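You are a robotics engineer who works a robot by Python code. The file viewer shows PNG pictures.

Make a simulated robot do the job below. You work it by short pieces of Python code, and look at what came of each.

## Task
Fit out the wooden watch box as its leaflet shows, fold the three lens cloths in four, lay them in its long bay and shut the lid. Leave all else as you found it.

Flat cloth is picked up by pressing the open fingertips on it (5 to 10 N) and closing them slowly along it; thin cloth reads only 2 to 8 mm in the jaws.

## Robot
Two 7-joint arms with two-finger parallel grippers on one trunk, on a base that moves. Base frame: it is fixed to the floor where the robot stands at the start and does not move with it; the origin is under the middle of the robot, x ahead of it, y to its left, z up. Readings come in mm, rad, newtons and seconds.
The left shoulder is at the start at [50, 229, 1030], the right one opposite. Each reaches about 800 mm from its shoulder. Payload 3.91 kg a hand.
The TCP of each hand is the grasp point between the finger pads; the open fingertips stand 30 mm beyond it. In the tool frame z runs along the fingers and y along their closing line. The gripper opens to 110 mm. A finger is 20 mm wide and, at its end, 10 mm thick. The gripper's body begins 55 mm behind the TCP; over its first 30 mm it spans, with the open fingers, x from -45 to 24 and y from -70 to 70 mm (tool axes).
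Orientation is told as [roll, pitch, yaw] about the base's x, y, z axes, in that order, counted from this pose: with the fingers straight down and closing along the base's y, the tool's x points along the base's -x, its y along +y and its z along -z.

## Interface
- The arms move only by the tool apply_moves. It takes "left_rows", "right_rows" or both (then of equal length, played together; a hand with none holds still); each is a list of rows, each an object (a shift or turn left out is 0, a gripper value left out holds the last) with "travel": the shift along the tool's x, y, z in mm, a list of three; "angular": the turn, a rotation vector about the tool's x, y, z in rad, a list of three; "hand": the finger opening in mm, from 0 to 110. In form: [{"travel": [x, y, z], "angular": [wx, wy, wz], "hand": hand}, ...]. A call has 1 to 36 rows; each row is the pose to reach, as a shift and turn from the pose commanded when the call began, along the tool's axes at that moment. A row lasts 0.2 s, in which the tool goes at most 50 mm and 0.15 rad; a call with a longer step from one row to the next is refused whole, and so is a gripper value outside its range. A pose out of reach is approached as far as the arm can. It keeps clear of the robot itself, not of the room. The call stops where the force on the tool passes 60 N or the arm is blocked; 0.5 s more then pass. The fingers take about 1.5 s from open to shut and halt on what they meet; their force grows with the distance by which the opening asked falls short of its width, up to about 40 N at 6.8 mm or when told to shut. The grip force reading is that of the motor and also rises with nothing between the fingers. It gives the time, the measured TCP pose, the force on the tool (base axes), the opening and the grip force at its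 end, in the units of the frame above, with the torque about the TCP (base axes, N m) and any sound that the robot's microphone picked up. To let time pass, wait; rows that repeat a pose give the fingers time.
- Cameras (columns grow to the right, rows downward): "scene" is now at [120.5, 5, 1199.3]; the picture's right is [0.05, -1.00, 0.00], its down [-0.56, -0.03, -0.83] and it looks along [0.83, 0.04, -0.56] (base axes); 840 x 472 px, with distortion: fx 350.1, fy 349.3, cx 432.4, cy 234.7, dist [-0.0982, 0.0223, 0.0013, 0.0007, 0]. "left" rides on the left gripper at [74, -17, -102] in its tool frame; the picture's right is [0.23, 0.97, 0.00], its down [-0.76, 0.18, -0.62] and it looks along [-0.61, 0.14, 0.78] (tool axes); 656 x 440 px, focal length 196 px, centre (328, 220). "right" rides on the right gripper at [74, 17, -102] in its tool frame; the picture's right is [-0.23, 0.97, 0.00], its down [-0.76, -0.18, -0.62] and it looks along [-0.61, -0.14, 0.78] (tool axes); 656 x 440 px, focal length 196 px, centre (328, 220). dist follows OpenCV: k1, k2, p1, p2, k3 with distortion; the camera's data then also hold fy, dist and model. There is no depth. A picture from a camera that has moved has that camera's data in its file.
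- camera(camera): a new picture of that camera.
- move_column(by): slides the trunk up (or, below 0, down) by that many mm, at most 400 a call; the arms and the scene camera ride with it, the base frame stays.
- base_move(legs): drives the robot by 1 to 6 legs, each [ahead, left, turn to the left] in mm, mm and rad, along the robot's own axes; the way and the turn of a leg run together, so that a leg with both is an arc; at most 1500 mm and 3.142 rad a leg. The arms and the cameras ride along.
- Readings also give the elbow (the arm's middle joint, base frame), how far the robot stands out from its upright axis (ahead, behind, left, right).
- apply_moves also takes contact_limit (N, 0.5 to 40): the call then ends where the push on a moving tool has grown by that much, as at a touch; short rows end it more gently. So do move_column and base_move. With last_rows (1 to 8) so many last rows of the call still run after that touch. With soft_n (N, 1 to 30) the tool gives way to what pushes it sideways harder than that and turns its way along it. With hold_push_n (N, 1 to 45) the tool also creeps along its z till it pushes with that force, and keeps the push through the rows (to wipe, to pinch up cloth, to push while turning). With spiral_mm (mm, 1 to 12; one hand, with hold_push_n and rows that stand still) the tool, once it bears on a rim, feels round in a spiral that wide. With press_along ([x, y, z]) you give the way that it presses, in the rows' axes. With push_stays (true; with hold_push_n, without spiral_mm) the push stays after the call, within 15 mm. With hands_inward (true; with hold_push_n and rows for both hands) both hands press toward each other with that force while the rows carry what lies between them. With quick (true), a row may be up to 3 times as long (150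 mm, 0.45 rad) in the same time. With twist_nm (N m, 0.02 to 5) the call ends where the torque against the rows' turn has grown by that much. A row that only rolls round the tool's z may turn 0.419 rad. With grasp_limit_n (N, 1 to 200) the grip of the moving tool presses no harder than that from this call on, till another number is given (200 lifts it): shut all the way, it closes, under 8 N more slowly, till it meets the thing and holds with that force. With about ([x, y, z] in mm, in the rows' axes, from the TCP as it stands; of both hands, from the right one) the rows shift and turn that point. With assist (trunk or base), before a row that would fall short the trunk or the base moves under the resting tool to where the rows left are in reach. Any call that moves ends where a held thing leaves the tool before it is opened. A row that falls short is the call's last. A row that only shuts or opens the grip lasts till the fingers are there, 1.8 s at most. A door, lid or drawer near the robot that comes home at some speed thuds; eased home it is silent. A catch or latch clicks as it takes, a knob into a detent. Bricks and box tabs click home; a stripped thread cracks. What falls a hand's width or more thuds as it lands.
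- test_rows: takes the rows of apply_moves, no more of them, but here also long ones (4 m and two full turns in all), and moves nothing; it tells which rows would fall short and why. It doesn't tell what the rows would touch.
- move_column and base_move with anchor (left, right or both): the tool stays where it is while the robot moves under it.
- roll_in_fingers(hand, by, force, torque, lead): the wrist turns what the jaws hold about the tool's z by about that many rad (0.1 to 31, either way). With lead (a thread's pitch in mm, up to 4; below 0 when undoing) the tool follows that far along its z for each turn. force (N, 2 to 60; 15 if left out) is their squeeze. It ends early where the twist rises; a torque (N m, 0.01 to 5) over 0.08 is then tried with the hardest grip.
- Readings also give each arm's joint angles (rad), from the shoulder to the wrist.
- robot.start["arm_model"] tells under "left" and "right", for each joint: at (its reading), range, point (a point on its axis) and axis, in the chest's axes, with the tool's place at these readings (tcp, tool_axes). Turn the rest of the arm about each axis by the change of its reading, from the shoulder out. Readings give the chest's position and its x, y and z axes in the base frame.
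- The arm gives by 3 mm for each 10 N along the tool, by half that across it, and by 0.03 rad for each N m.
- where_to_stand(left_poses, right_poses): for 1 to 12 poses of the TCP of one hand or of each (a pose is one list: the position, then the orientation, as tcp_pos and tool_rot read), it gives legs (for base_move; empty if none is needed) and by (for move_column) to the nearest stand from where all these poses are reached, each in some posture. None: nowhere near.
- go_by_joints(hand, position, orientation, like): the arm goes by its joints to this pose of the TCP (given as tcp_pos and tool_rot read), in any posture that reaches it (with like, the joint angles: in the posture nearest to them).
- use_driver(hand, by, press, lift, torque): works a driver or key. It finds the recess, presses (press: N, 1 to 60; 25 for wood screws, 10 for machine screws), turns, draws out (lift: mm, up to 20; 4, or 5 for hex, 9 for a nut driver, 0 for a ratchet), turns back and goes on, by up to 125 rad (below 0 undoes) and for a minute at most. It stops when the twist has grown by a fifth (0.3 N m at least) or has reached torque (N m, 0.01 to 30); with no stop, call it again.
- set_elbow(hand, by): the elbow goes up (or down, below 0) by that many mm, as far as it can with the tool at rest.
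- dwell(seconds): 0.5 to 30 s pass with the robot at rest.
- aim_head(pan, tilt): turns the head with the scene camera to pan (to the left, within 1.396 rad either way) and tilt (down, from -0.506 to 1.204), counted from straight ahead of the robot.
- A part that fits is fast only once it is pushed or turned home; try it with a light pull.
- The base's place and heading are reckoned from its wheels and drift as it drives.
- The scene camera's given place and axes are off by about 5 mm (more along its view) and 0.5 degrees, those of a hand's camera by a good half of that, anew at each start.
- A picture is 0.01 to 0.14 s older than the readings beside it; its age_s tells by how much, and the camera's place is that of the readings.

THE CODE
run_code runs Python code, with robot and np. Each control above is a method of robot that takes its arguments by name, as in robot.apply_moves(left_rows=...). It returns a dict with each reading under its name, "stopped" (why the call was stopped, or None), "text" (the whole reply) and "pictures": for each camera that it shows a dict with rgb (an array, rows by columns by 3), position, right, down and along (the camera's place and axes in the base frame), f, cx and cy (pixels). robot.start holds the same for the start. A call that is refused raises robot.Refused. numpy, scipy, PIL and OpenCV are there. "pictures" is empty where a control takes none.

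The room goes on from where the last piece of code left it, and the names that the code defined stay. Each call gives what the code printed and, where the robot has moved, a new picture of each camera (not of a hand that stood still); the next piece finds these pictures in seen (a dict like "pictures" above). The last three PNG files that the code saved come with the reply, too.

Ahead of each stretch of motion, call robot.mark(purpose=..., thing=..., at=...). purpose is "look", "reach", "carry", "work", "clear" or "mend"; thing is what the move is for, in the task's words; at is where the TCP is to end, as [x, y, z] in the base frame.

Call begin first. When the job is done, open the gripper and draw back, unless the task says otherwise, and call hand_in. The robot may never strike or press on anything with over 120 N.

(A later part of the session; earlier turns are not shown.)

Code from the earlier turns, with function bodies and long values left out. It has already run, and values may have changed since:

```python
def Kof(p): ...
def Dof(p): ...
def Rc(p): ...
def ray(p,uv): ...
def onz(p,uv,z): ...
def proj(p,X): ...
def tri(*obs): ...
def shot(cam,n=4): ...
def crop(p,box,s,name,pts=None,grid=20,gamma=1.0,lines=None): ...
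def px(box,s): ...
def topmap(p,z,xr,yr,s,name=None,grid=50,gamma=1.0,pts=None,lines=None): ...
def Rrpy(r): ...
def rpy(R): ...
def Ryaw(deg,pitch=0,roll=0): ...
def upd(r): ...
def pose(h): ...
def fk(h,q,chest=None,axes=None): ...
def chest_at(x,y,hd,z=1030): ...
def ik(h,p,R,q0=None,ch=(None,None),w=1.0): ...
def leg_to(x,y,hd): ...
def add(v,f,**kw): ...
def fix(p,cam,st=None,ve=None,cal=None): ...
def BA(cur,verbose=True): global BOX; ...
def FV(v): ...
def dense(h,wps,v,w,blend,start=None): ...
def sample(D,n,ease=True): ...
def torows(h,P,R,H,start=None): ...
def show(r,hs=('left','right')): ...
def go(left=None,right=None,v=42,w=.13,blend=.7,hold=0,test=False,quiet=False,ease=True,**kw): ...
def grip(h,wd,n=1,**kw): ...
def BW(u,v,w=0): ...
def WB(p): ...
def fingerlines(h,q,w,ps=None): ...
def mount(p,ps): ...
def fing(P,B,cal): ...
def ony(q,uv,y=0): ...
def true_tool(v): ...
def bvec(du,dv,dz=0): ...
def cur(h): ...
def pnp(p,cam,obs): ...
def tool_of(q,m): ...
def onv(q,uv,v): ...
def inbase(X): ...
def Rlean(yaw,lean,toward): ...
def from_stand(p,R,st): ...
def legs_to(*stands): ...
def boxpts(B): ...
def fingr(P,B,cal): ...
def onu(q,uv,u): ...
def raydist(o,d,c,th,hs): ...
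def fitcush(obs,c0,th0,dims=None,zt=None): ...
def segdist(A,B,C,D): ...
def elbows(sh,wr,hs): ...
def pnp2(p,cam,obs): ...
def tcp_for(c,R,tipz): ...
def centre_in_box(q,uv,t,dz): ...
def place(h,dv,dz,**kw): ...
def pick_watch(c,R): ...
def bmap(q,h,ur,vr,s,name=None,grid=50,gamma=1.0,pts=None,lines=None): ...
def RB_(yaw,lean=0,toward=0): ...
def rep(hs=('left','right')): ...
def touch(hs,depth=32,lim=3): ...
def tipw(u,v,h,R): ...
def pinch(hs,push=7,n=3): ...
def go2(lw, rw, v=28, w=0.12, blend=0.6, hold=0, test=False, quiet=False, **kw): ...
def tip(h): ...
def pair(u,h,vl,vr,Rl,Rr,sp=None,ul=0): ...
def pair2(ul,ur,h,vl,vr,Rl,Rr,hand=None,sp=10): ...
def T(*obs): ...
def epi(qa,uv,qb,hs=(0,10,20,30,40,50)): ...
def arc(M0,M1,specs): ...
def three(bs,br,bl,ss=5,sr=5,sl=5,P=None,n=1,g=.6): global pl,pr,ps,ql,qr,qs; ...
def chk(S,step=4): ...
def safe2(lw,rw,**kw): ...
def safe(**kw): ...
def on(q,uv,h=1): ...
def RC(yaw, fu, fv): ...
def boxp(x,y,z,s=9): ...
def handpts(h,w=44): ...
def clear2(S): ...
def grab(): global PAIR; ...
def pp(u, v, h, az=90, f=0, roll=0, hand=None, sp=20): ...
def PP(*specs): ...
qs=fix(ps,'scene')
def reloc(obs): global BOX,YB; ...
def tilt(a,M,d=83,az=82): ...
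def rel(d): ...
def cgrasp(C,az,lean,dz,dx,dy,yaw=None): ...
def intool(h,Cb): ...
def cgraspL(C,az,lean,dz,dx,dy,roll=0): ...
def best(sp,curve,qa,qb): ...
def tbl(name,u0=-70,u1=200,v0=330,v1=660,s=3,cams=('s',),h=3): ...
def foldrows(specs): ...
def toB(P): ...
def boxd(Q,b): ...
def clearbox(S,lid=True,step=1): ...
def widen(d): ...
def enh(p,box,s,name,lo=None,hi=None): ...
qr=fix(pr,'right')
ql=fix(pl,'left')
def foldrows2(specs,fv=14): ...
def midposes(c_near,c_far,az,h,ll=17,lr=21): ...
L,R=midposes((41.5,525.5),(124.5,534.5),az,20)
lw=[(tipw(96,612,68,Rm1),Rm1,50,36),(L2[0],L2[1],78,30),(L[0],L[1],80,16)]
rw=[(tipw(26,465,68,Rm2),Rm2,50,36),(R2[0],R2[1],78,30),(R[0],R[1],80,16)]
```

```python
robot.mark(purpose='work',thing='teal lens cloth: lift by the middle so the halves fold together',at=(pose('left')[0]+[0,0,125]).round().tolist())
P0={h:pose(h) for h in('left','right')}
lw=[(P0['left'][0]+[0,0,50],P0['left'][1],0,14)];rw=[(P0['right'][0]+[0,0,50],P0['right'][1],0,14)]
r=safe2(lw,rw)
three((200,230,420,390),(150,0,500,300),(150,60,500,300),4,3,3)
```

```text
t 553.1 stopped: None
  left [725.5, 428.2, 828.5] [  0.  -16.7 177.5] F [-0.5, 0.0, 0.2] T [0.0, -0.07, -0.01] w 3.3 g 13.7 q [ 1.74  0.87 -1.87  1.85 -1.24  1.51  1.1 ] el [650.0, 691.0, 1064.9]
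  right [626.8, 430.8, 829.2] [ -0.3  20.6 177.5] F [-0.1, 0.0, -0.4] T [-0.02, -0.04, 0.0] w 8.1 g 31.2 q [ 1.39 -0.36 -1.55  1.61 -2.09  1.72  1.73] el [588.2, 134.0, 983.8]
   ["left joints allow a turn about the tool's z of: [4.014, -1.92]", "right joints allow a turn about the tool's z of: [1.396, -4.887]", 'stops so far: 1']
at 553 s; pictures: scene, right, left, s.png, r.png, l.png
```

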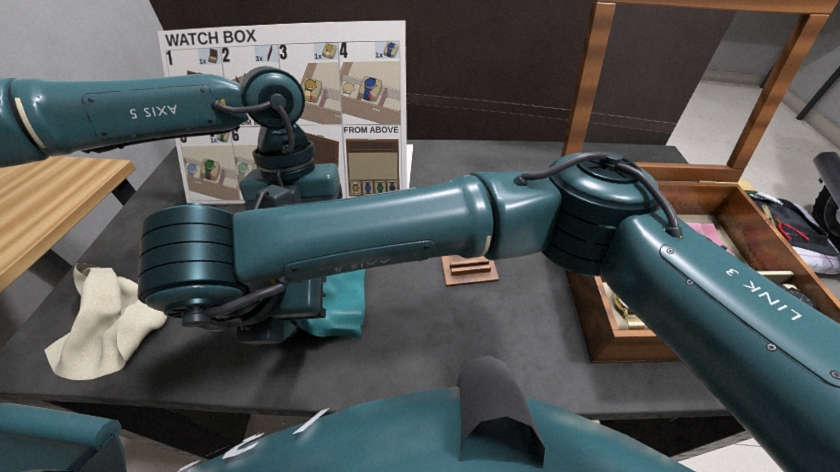

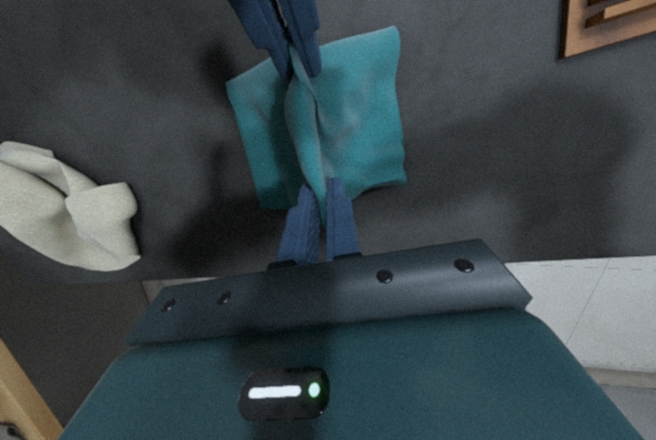

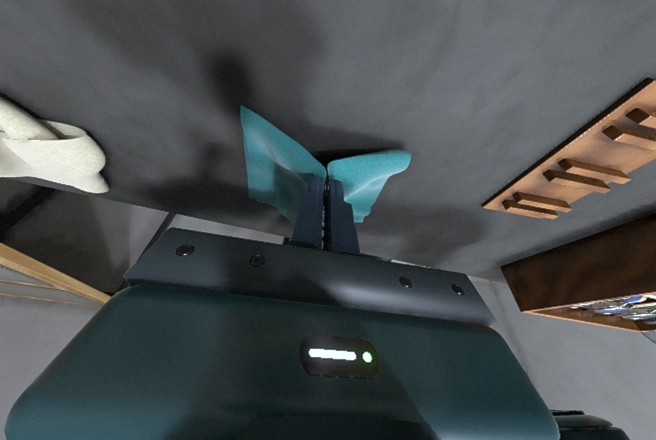

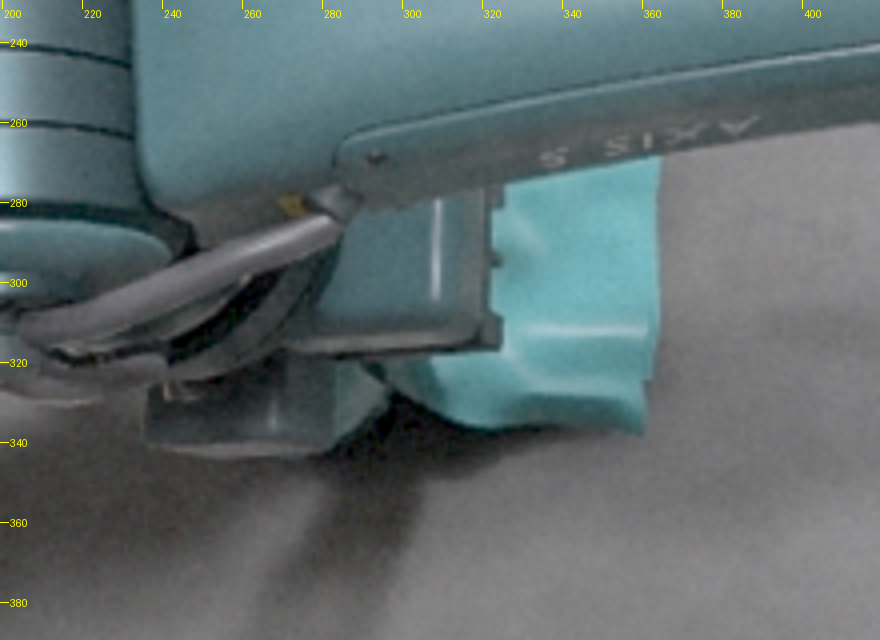

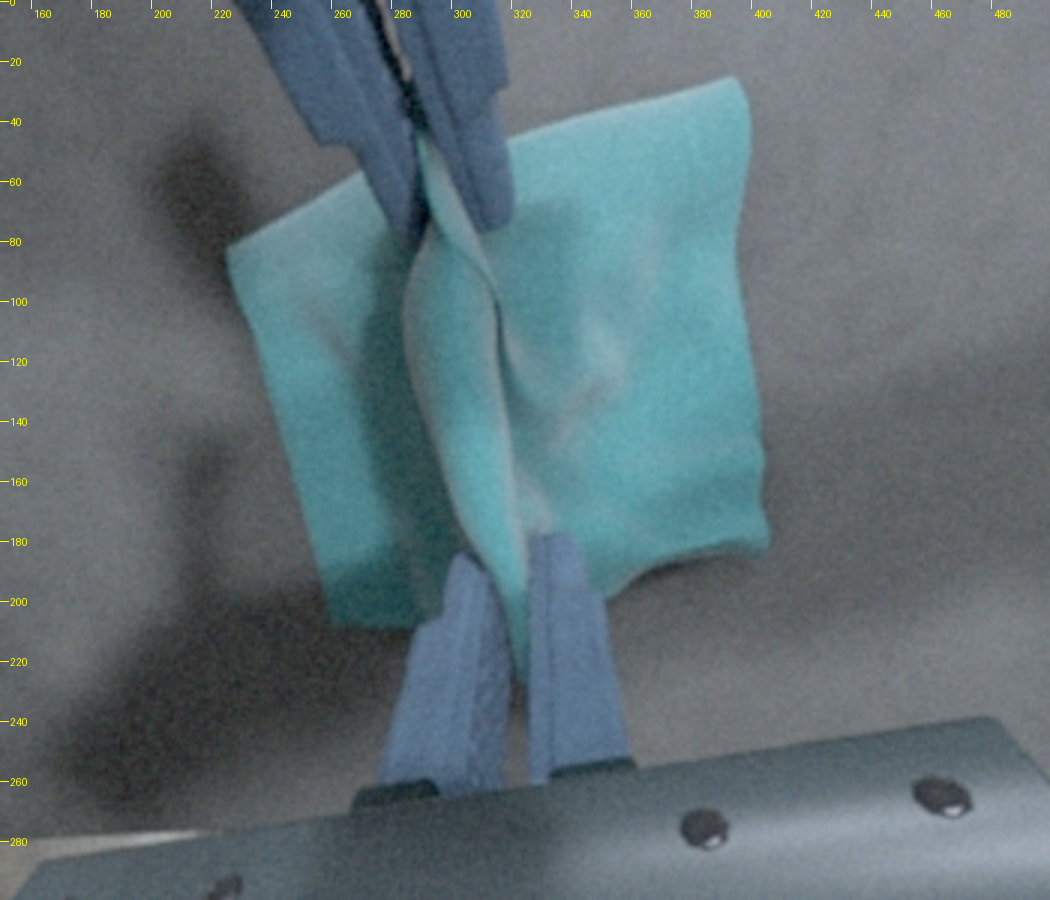

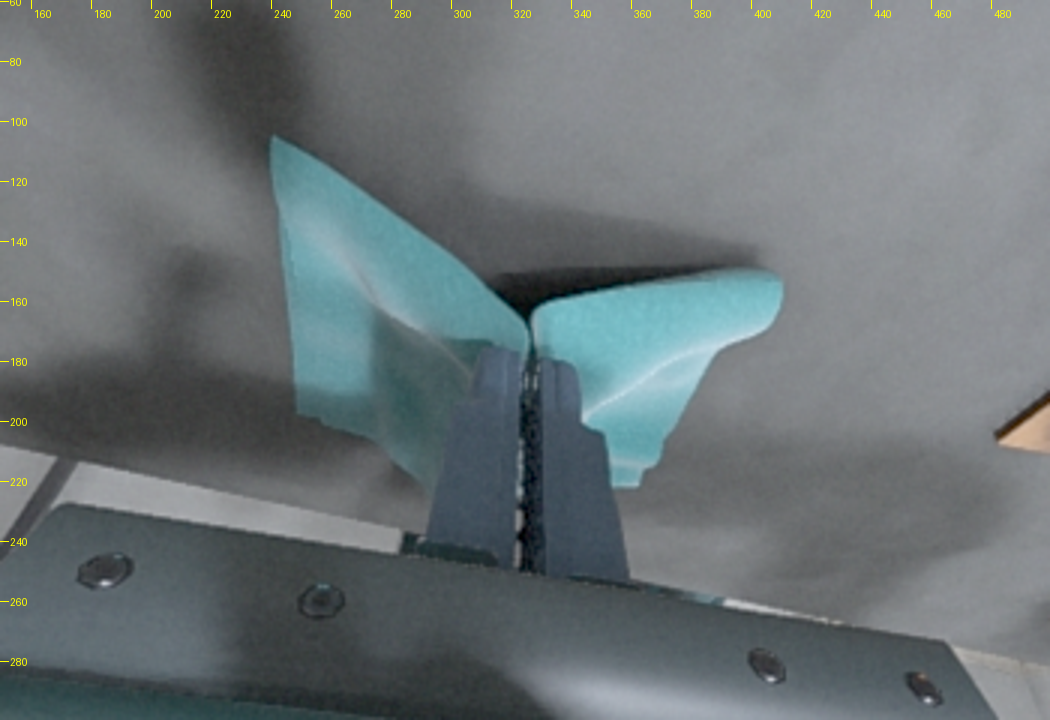

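```python
lw=[(P0['left'][0]+[0,0,140],P0['left'][1],0,20)];rw=[(P0['right'][0]+[0,0,140],P0['right'][1],0,20)]
r=safe2(lw,rw)
print(tip('left'),tip('right'))
three((200,230,420,390),(200,20,450,260),(220,80,420,260),4,4,5)
```

```text
t 554.7 stopped: None
  left [725.9, 428.6, 918.4] [  0.  -16.8 177.5] F [-0.5, 0.0, -0.2] T [0.0, -0.06, -0.01] w 3.3 g 13.5 q [ 1.9   0.87 -1.79  1.83 -1.09  1.69  1.13] el [641.9, 693.1, 1100.0]
  right [626.5, 431.1, 918.6] [ -0.1  20.7 177.9] F [-0.2, -0.1, -0.2] T [0.0, -0.04, -0.01] w 8.1 g 31.2 q [ 1.75 -0.36 -1.48  1.6  -1.75  1.66  1.75] el [588.0, 134.0, 1087.0]
   ["left joints allow a turn about the tool's z of: [4.189, -2.094]", "right joints allow a turn about the tool's z of: [1.222, -4.712]", 'stops so far: 1']
[122.651 535.421 140.755] [ 43.058 525.803 141.61 ]
at 555 s; pictures: scene, right, left, s.png, r.png, l.png
```

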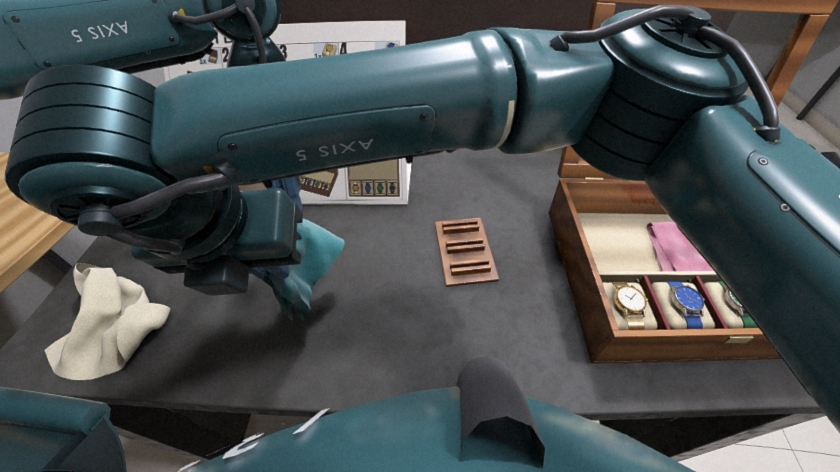

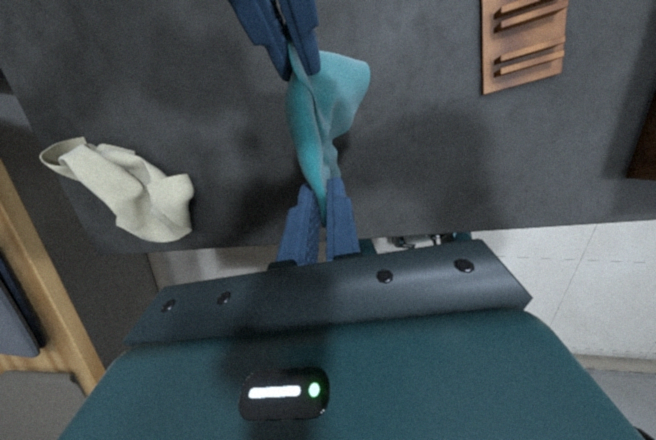

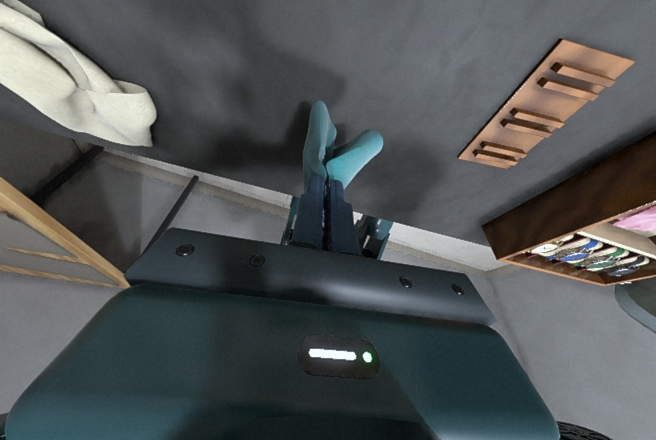

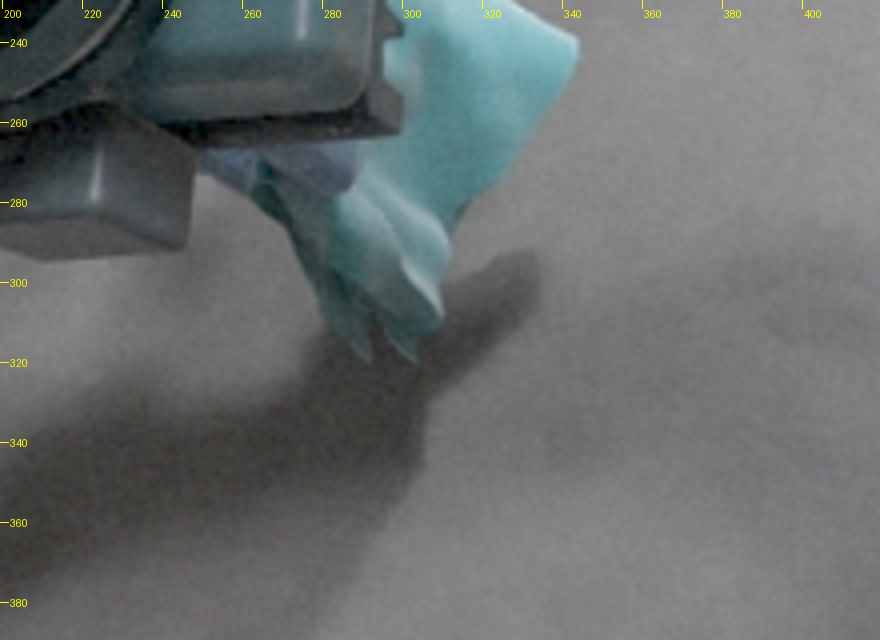

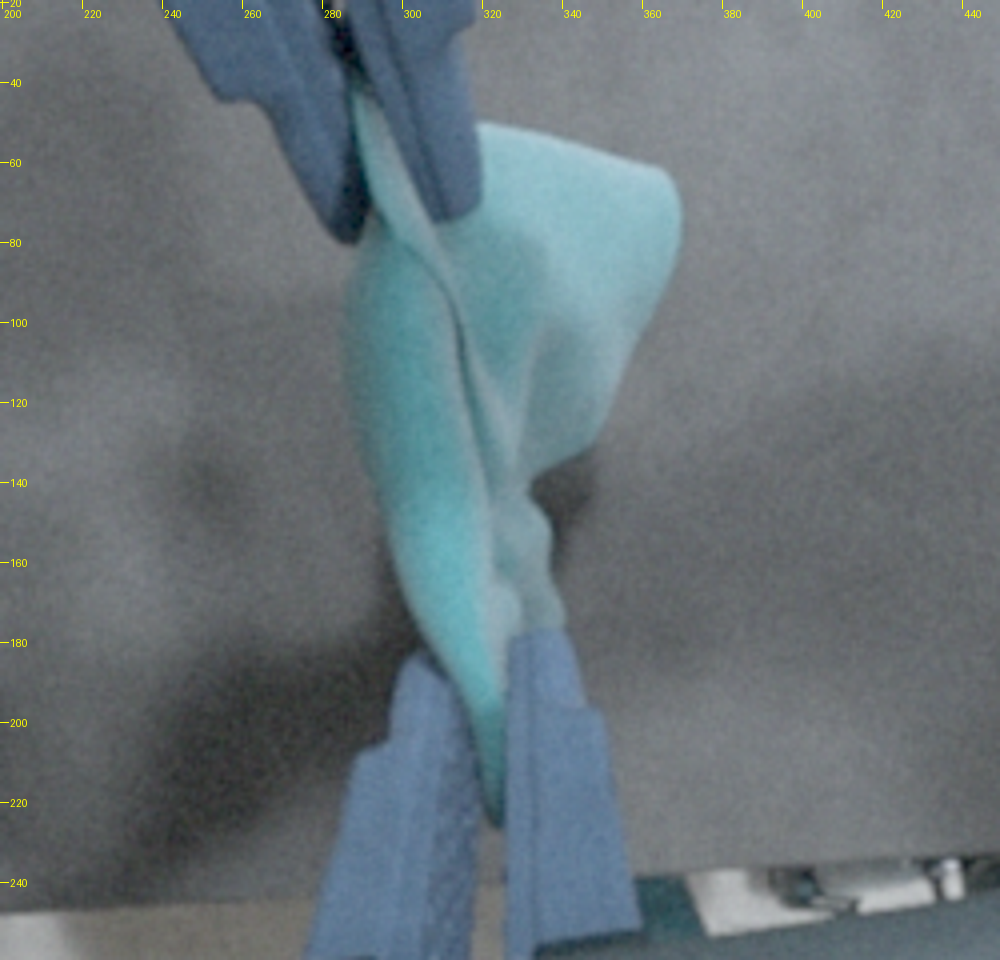

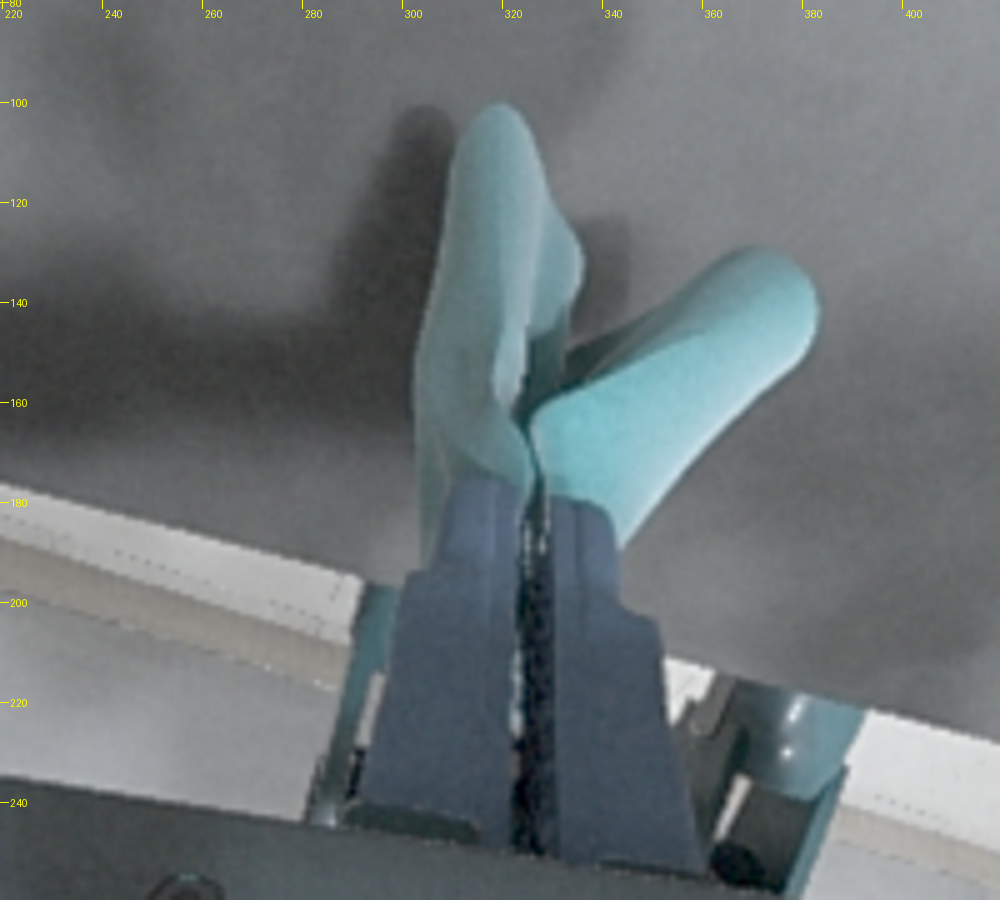

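```python
grab();widen(2)
vb=70
A1=[(60,440,165,22,3,0,0,40),(20,300,185,48,8,0,0,40),(-25,170,185,70,14,0,0,36),(-50,90,170,78,18,0,0,26),(-54,vb,124,79,19,0,0,14)]
lw,rw=PP(*A1)
S=go2(lw,rw,test=True);print(clear2(S));chk(S,3);clearbox(S)
```

```text
pair az 6.888028767891051 sep 80.52022996124181 [ 82.471 529.623 144.832]
19 rows; every row is in reach
[23, 23, 24, 23, 22, 22, 24, 24, 23, 23, 24, 25, 25, 25, 25, 25, 25, 25, 25]
left 0 [118. 519. 148.] [ 1.92  0.84 -1.78  1.84 -1.07  1.67  1.22] 0.0 [ 16. 778. 357.]
left 3 [ 88. 431. 168.] [ 1.98  0.63 -1.77  1.85 -0.94  1.55  1.72] 0.0 [ 43. 725. 386.]
left 6 [ 51. 340. 182.] [ 2.04  0.4  -1.77  1.82 -0.83  1.4   2.19] 0.0 [ 59. 658. 415.]
left 9 [  8. 248. 184.] [ 2.09  0.14 -1.78  1.73 -0.73  1.24  2.59] 0.0 [ 60. 580. 435.]
left 12 [-27. 168. 176.] [ 2.1  -0.1  -1.78  1.57 -0.66  1.14  2.83] 0.0 [ 50. 507. 436.]
left 15 [-43. 123. 151.] [ 2.05 -0.24 -1.8   1.45 -0.65  1.08  2.9 ] 0.0 [ 44. 463. 418.]
left 18 [-46. 111. 123.] [ 2.   -0.29 -1.84  1.42 -0.67  1.04  2.9 ] 0.0 [ 44. 448. 402.]
left -1 [-46. 111. 123.] [ 2.   -0.29 -1.84  1.42 -0.67  1.04  2.9 ] 0.0 [ 44. 448. 402.]
right 0 [ 38. 505. 150.] [ 1.76 -0.27 -1.46  1.71 -1.75  1.66  1.74] 0.0 [ 43. 201. 341.]
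right 3 [ 16. 394. 170.] [ 1.69  0.16 -1.33  2.19 -1.68  1.62  1.49] 0.0 [ 50.  65. 328.]
right 6 [ -5. 281. 184.] [ 1.54  0.66 -1.08  2.43 -1.43  1.57  0.94] 0.0 [-14. -75. 287.]
right 9 [-29. 176. 186.] [ 1.36  1.15 -0.88  2.43 -1.09  1.57  0.21] 0.0 [-138. -165.  268.]
right 12 [-49.  89. 178.] [ 1.27  1.48 -0.9   2.31 -0.92  1.66 -0.37] 0.0 [-235. -187.  285.]
right 15 [-60.  42. 153.] [ 1.21  1.62 -0.98  2.24 -0.93  1.69 -0.67] 0.0 [-274. -186.  295.]
right 18 [-62.  29. 125.] [ 1.15  1.66 -1.05  2.23 -0.99  1.63 -0.77] 0.0 [-284. -185.  298.]
right -1 [-62.  29. 125.] [ 1.15  1.66 -1.05  2.23 -0.99  1.63 -0.77] 0.0 [-284. -185.  298.]
sep [80, 81, 81, 81, 80, 80, 81, 81, 81, 81, 82, 82, 82, 82, 82, 83, 83, 83, 83]
left {'lw': (62, 18), 'rw': (249, 18), 'fw': (53, 18), 'bw': (235, 18), 'long': (121, 18), 'watch': (63, 18), 'floor': (114, 18), 'lid': (221, 9)}
right {'lw': (106, 9), 'rw': (125, 18), 'fw': (67, 18), 'bw': (261, 18), 'long': (137, 18), 'watch': (77, 18), 'floor': (122, 18), 'lid': (261, 18)}
at 555 s; pictures: scene
```

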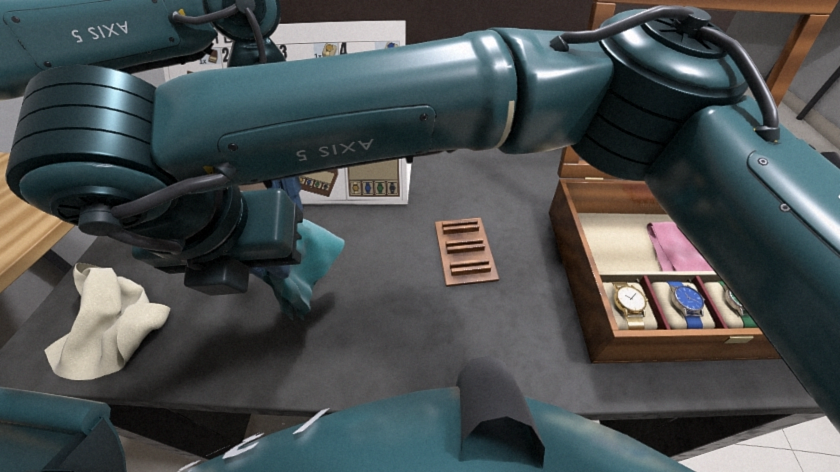

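```python
vb=72
A1=[(55,440,146,22,4,0,0,40),(0,320,144,46,11,0,0,40),(-46,200,136,68,18,0,0,34),(-55,vb+10,124,79,19,0,0,24)]
A2=[(-15,vb,118,84,16,0,0,14),(25,vb,114,87,13,0,0,14),(72,vb,106,89,10,0,0,14)]
A3=[(120,vb,91,90,7,0,0,14),(152,vb,70,90,5,0,0,12),(180,vb,54,90,1,0,0,10),(197,vb,36,90,-3,0,0,8),(201,vb,25,90,-5,0,0,6)]
lw,rw=PP(*A1)
S=go2(lw,rw,test=True);print(clear2(S));clearbox(S)
lw,rw=PP(*(A1+A2+A3))
S=go2(lw,rw,test=True);print(clear2(S));chk(S,4);clearbox(S)
```

```text
17 rows; left hand would fall short: row 10, 11 (row 10: the arm would meet the other arm; short by 19.0 mm and 0.07 rad; the last pose is in reach with the trunk moved by 150.0 mm; with assist the robot looks for a place from which the rows are in reach)
right hand would fall short: row 8, 9, 10, 11 (row 8: joint 4 at its end (1 is at the shoulder); short by 34.0 mm and 0.105 rad; another posture of the arm reaches the last pose; with assist the robot looks for a place from which the rows are in reach)
[23, 23, 24, 23, 22, 23, 24, 23, 23, 23, 24, 24, 24, 24, 24, 25, 25]
left {'lw': (53, 14), 'rw': (260, 16), 'fw': (53, 14), 'bw': (233, 14), 'long': (122, 16), 'watch': (63, 14), 'floor': (114, 16), 'lid': (226, 13)}
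right {'lw': (75, 11), 'rw': (134, 16), 'fw': (68, 16), 'bw': (262, 16), 'long': (138, 16), 'watch': (78, 16), 'floor': (122, 16), 'lid': (262, 16)}
41 rows; left hand would fall short: row 9, 10 (row 9: the arm would meet the other arm; short by 25.0 mm and 0.087 rad; no clear posture reaches the last pose from here; it does with the base 0.0 mm ahead and -100.0 to the left; it does with the tool turned by [-0.262, 0.035, -0.017] rad about the base axes; with assist the robot looks for a place from which the rows are in reach)
right hand would fall short: row 7, 8, 9, 10 (row 7: joint 4 at its end (1 is at the shoulder); short by 36.0 mm and 0.105 rad; another posture of the arm reaches the last pose; with assist the robot looks for a place from which the rows are in reach)
[23, 23, 24, 23, 22, 23, 24, 23, 23, 24, 24, 24, 24, 24, 25, 25, 25, 25, 25, 25, 25, 25, 25, 25, 25, 25, 25, 25, 25, 25, 25, 25, 25, 25, 25, 25, 25, 25, 25, 25, 25]
left 0 [117. 518. 144.] [ 1.91  0.84 -1.79  1.84 -1.07  1.67  1.23] 0.0 [ 17. 778. 356.]
left 4 [ 61. 403. 144.] [ 1.96  0.55 -1.81  1.91 -0.94  1.46  1.93] 0.0 [ 55. 703. 385.]
left 8 [ -4. 289. 139.] [ 2.    0.23 -1.82  1.86 -0.8   1.21  2.52] 0.0 [ 72. 606. 408.]
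left 12 [-38. 188. 130.] [ 2.   -0.06 -1.82  1.67 -0.73  1.07  2.83] 0.0 [ 65. 516. 410.]
left 16 [-34. 119. 121.] [ 1.99 -0.25 -1.84  1.45 -0.72  1.03  2.94] 0.0 [ 51. 460. 400.]
left 20 [ 14. 113. 115.] [ 1.99 -0.25 -1.89  1.37 -0.75  1.01  2.94] 0.0 [ 51. 461. 399.]
left 24 [ 66. 113. 106.] [ 1.96 -0.25 -1.94  1.26 -0.79  1.03  2.89] 0.0 [ 55. 461. 391.]
left 28 [118. 113.  90.] [ 1.9  -0.27 -1.99  1.11 -0.82  1.05  2.8 ] 0.0 [ 59. 454. 372.]
left 32 [159. 113.  65.] [ 1.82 -0.31 -2.03  0.96 -0.86  1.06  2.71] 0.0 [ 60. 444. 348.]
left 36 [190. 113.  43.] [ 1.77 -0.34 -2.09  0.88 -0.92  1.    2.67] 0.0 [ 59. 436. 333.]
left 40 [201. 113.  24.] [ 1.75 -0.35 -2.13  0.89 -0.96  0.93  2.69] 0.0 [ 59. 433. 326.]
left -1 [201. 113.  24.] [ 1.75 -0.35 -2.13  0.89 -0.96  0.93  2.69] 0.0 [ 59. 433. 326.]
right 0 [ 37. 505. 146.] [ 1.75 -0.27 -1.47  1.72 -1.75  1.65  1.75] 0.0 [ 44. 200. 339.]
right 4 [ -6. 358. 146.] [ 1.61  0.34 -1.33  2.36 -1.69  1.52  1.39] 0.0 [ 37.  11. 301.]
right 8 [-46. 220. 140.] [ 1.17  0.97 -0.87  2.49 -1.29  1.55  0.46] 12.0 [ -98. -139.  224.]
right 12 [-62. 109. 131.] [ 1.07  1.5  -0.88  2.41 -1.02  1.52 -0.35] 0.0 [-241. -187.  278.]
right 16 [-47.  38. 123.] [ 1.04  1.58 -0.92  2.21 -1.02  1.64 -0.75] 0.0 [-264. -187.  290.]
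right 20 [  8.  31. 116.] [ 1.08  1.4  -0.93  2.05 -1.13  1.71 -0.83] 0.0 [-213. -184.  263.]
right 24 [ 64.  31. 108.] [ 1.12  1.23 -0.95  1.88 -1.24  1.74 -0.91] 0.0 [-167. -172.  244.]
right 28 [118.  31.  92.] [ 1.15  1.1  -0.98  1.71 -1.35  1.73 -1.  ] 0.0 [-130. -157.  231.]
right 32 [159.  31.  67.] [ 1.14  1.01 -1.01  1.58 -1.44  1.67 -1.09] 0.0 [-108. -144.  220.]
right 36 [190.  31.  44.] [ 1.11  0.97 -1.02  1.52 -1.51  1.56 -1.16] 0.0 [-100. -137.  211.]
right 40 [201.  31.  26.] [ 1.07  0.97 -1.02  1.52 -1.54  1.47 -1.2 ] 0.0 [-104. -137.  204.]
right -1 [201.  31.  26.] [ 1.07  0.97 -1.02  1.52 -1.54  1.46 -1.2 ] 0.0 [-104. -137.  204.]
sep [80, 81, 81, 81, 80, 81, 81, 81, 81, 81, 82, 82, 82, 82, 82, 82, 82, 82, 82, 82, 82, 83, 83, 83, 83, 83, 83, 83, 83, 83, 83, 83, 83, 83, 83, 83, 83, 83, 83, 83, 83]
left {'lw': (10, 40), 'rw': (247, 40), 'fw': (34, 19), 'bw': (29, 40), 'long': (28, 29), 'watch': (21, 28), 'floor': (12, 40), 'lid': (15, 40)}
right {'lw': (75, 11), 'rw': (105, 40), 'fw': (35, 19), 'bw': (19, 40), 'long': (29, 29), 'watch': (21, 28), 'floor': (13, 40), 'lid': (15, 40)}
at 555 s; pictures: scene
```

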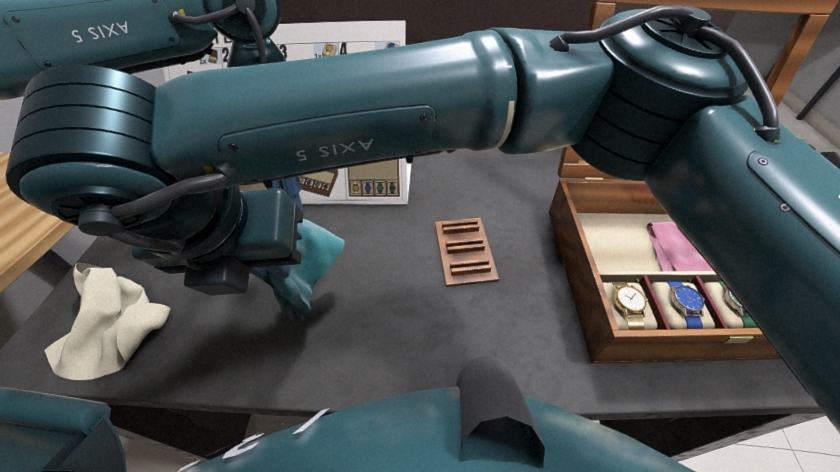

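```python
X,e=T((qs,(341,243)),(qr,(366,65)),(ql,(378,132)));print(X,e)
X2,e=T((qs,(302,319)),(qr,(335,165)));print(X2,e)
M=(tip('left')+tip('right'))/2;a=np.radians(6.9)
for Y in(X,X2):
    d=Y-M;print('along',d[0]*np.cos(a)+d[1]*np.sin(a),'ahead',d[0]*np.sin(a)-d[1]*np.cos(a),'dz',d[2])
vb=68
A1=[(60,440,165,22,3,0,0,40),(20,300,185,48,8,0,0,40),(-25,170,185,70,14,0,0,36),(-52,86,168,78,18,0,0,26),(-55,vb,124,79,19,0,0,14)]
lw,rw=PP(*A1)
S=go2(lw,rw,test=True);clearbox(S)
```

```text
[140.7 487.8  67.3] [3.1 5.7 2.9]
[ 50.4 528.4  21.3] [8.3 8.3]
along 52.28305942630174 ahead 49.45095609893568 dz -73.88225133642045
along -32.485372893240516 ahead -1.7033485301684128 dz -119.88225133642045
19 rows; every row is in reach
left {'lw': (64, 18), 'rw': (247, 18), 'fw': (54, 18), 'bw': (236, 18), 'long': (122, 18), 'watch': (64, 18), 'floor': (114, 18), 'lid': (221, 9)}
right {'lw': (106, 9), 'rw': (124, 18), 'fw': (68, 18), 'bw': (262, 18), 'long': (138, 18), 'watch': (78, 18), 'floor': (122, 18), 'lid': (262, 18)}
at 555 s; pictures: scene
```

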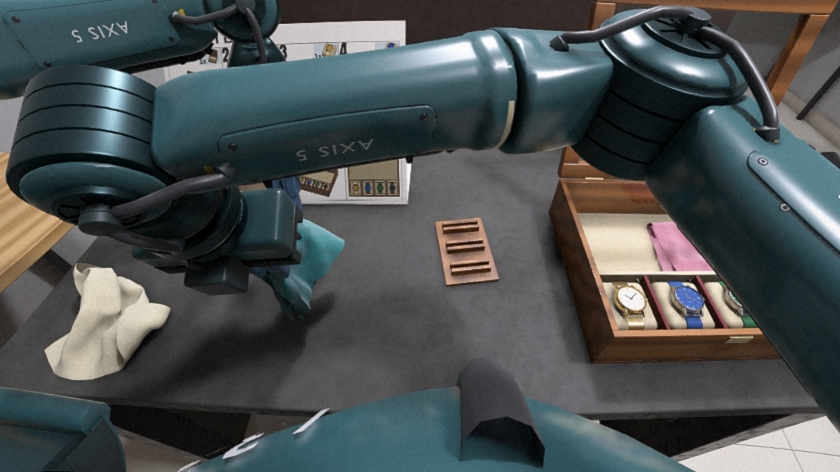

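```python
robot.mark(purpose='carry',thing='teal lens cloth, folded in four, to the long bay',at=PP((201,vb,25,90,-5))[0][0][0].round().tolist())
r=safe2(lw,rw)
print(tip('left'),tip('right'))
three((520,200,840,440),(150,0,500,300),(150,40,500,300),3,3,3)
```

```text
t 559.7 stopped: None
  left [502.2, 35.9, 896.7] [ -20.2  -16.1 -104.5] F [-0.4, 0.1, 0.5] T [-0.02, -0.09, 0.0] w 3.3 g 13.8 q [ 1.98 -0.29 -1.83  1.41 -0.7   1.04  2.92] el [630.0, 353.0, 1144.9]
  right [469.7, -60.1, 897.5] [ -20.6   19.2 -117.4] F [-1.0, -0.2, 0.0] T [0.02, -0.1, -0.1] w 8.1 g 31.2 q [ 1.07  1.65 -0.98  2.22 -1.    1.62 -0.78] el [214.1, -227.2, 1048.9]
   ["left joints allow a turn about the tool's z of: [6.109, -0.175]", "right joints allow a turn about the tool's z of: [3.665, -2.094]", 'stops so far: 1']
[-45.499 109.151 120.73 ] [-59.791  28.316 122.06 ]
at 560 s; pictures: scene, right, left, s.png, r.png, l.png
```

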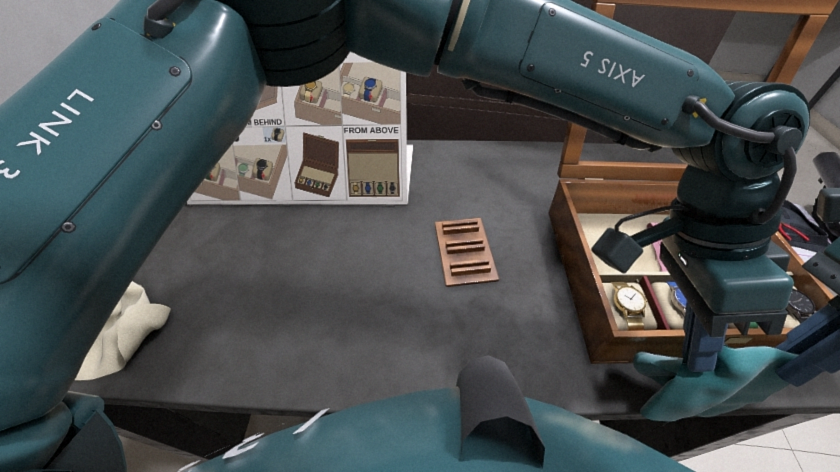

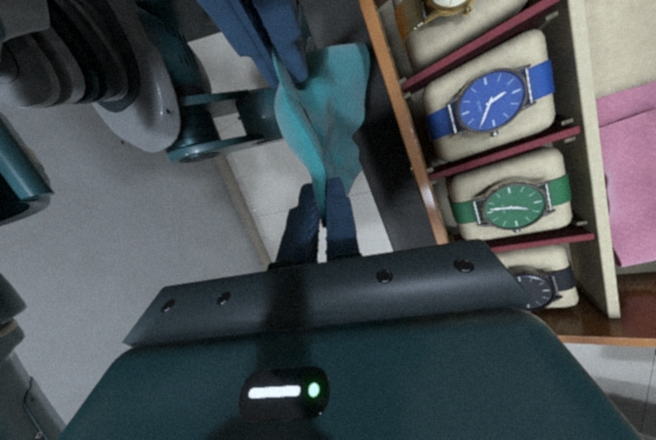

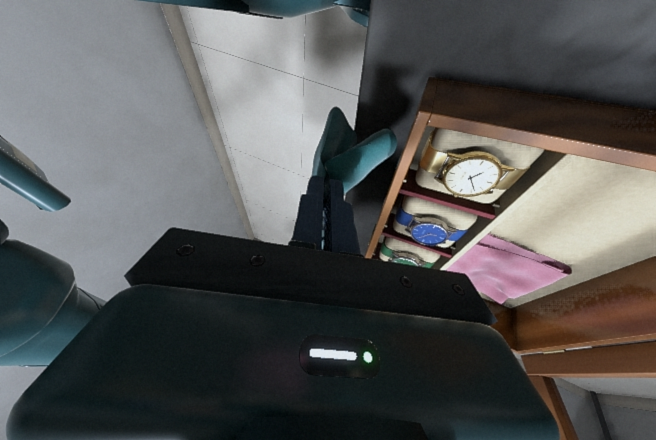

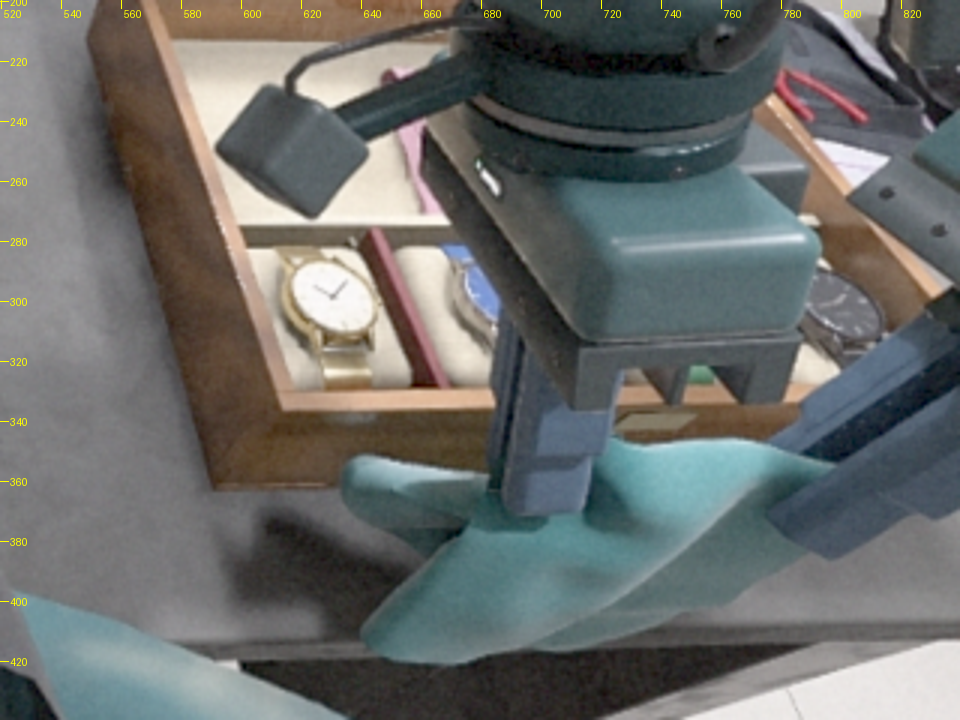

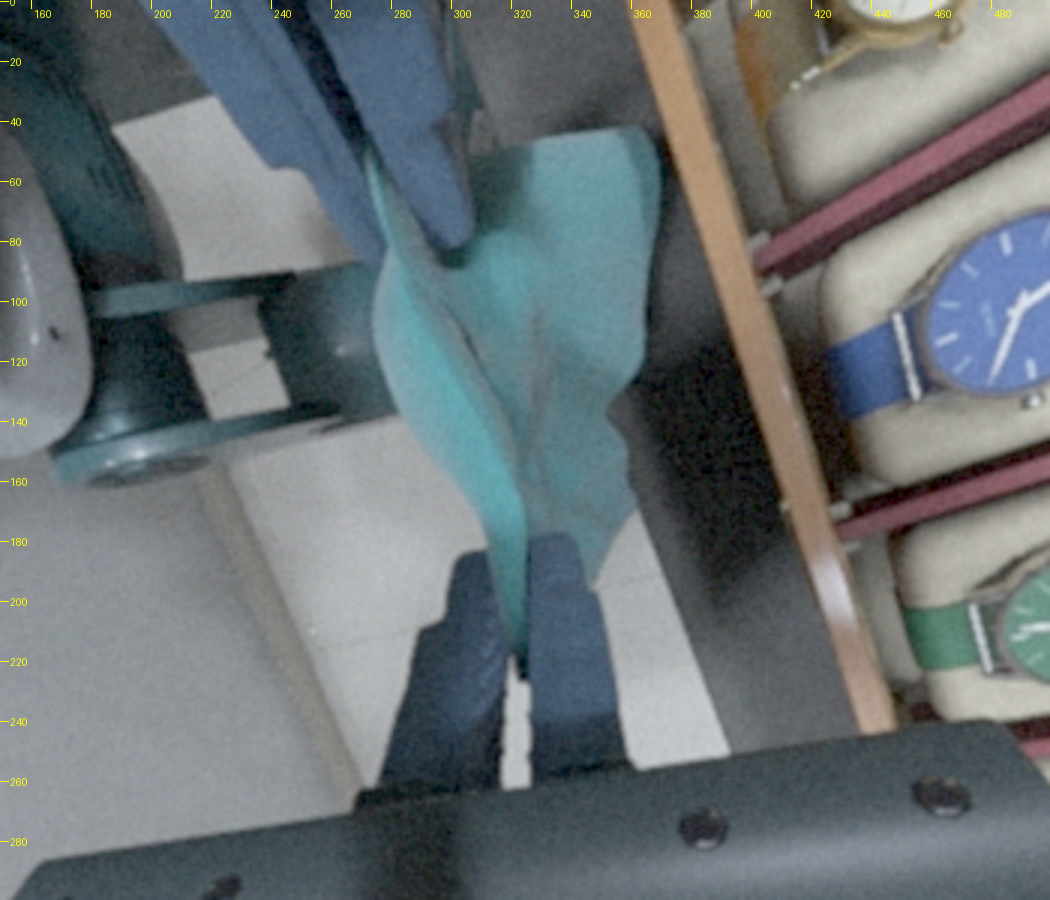

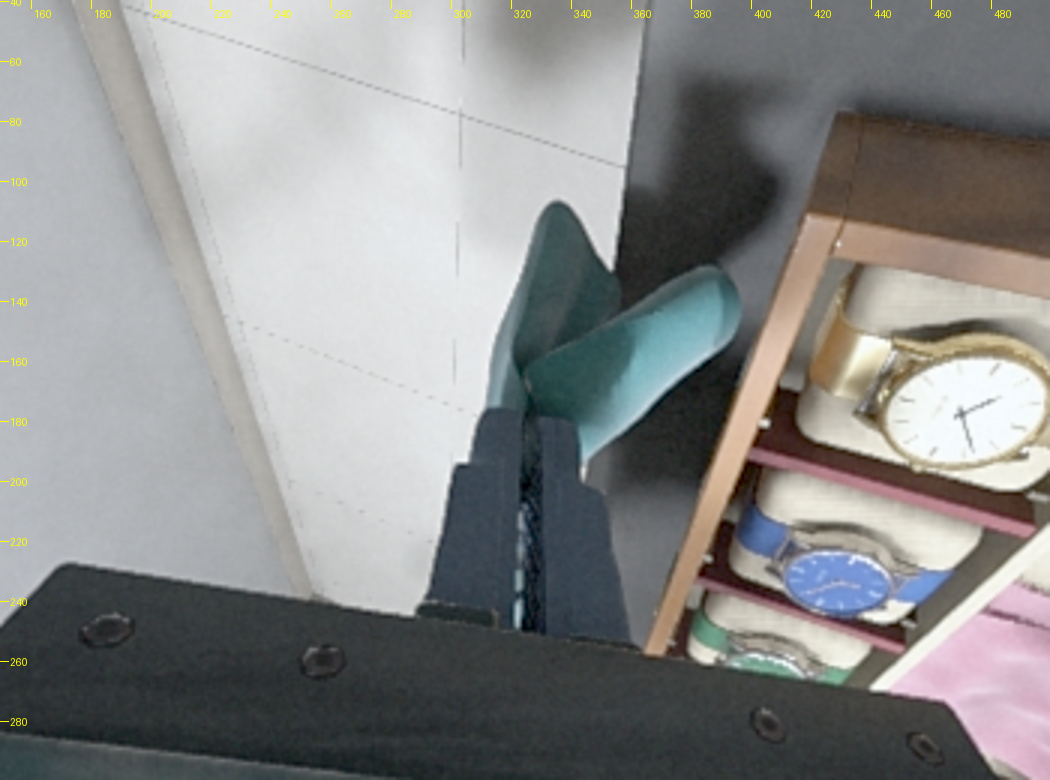

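```python
A2=[(-15,vb,117,84,16,0,0,14),(25,vb,113,87,13,0,0,14),(72,vb,106,89,10,0,0,14),(120,vb,91,90,7,0,0,14)]
lw,rw=PP(*A2)
r=safe2(lw,rw)
print(tip('left'),tip('right'))
three((540,170,840,400),(150,0,500,300),(120,40,470,300),3.4,3,3)
```

```text
t 563.2 stopped: None
  left [660.5, 15.8, 864.7] [ -7.5 -16.4 -97.4] F [-0.7, 0.4, 0.4] T [-0.05, -0.1, 0.01] w 3.3 g 13.6 q [ 1.89 -0.29 -2.    1.07 -0.8   1.05  2.78] el [640.1, 352.0, 1119.0]
  right [647.0, -84.3, 866.1] [  -7.9   20.6 -102. ] F [-0.8, -0.5, -0.3] T [0.08, -0.09, -0.05] w 7.9 g 30.1 q [ 1.18  1.09 -1.03  1.68 -1.34  1.72 -1.02] el [371.0, -221.0, 983.2]
   ["left joints allow a turn about the tool's z of: [5.934, -0.349]", "right joints allow a turn about the tool's z of: [4.014, -1.92]", 'stops so far: 1']
[121.414 109.93   87.241] [122.666  28.089  89.366]
at 563 s; pictures: scene, right, left, s.png, r.png, l.png
```

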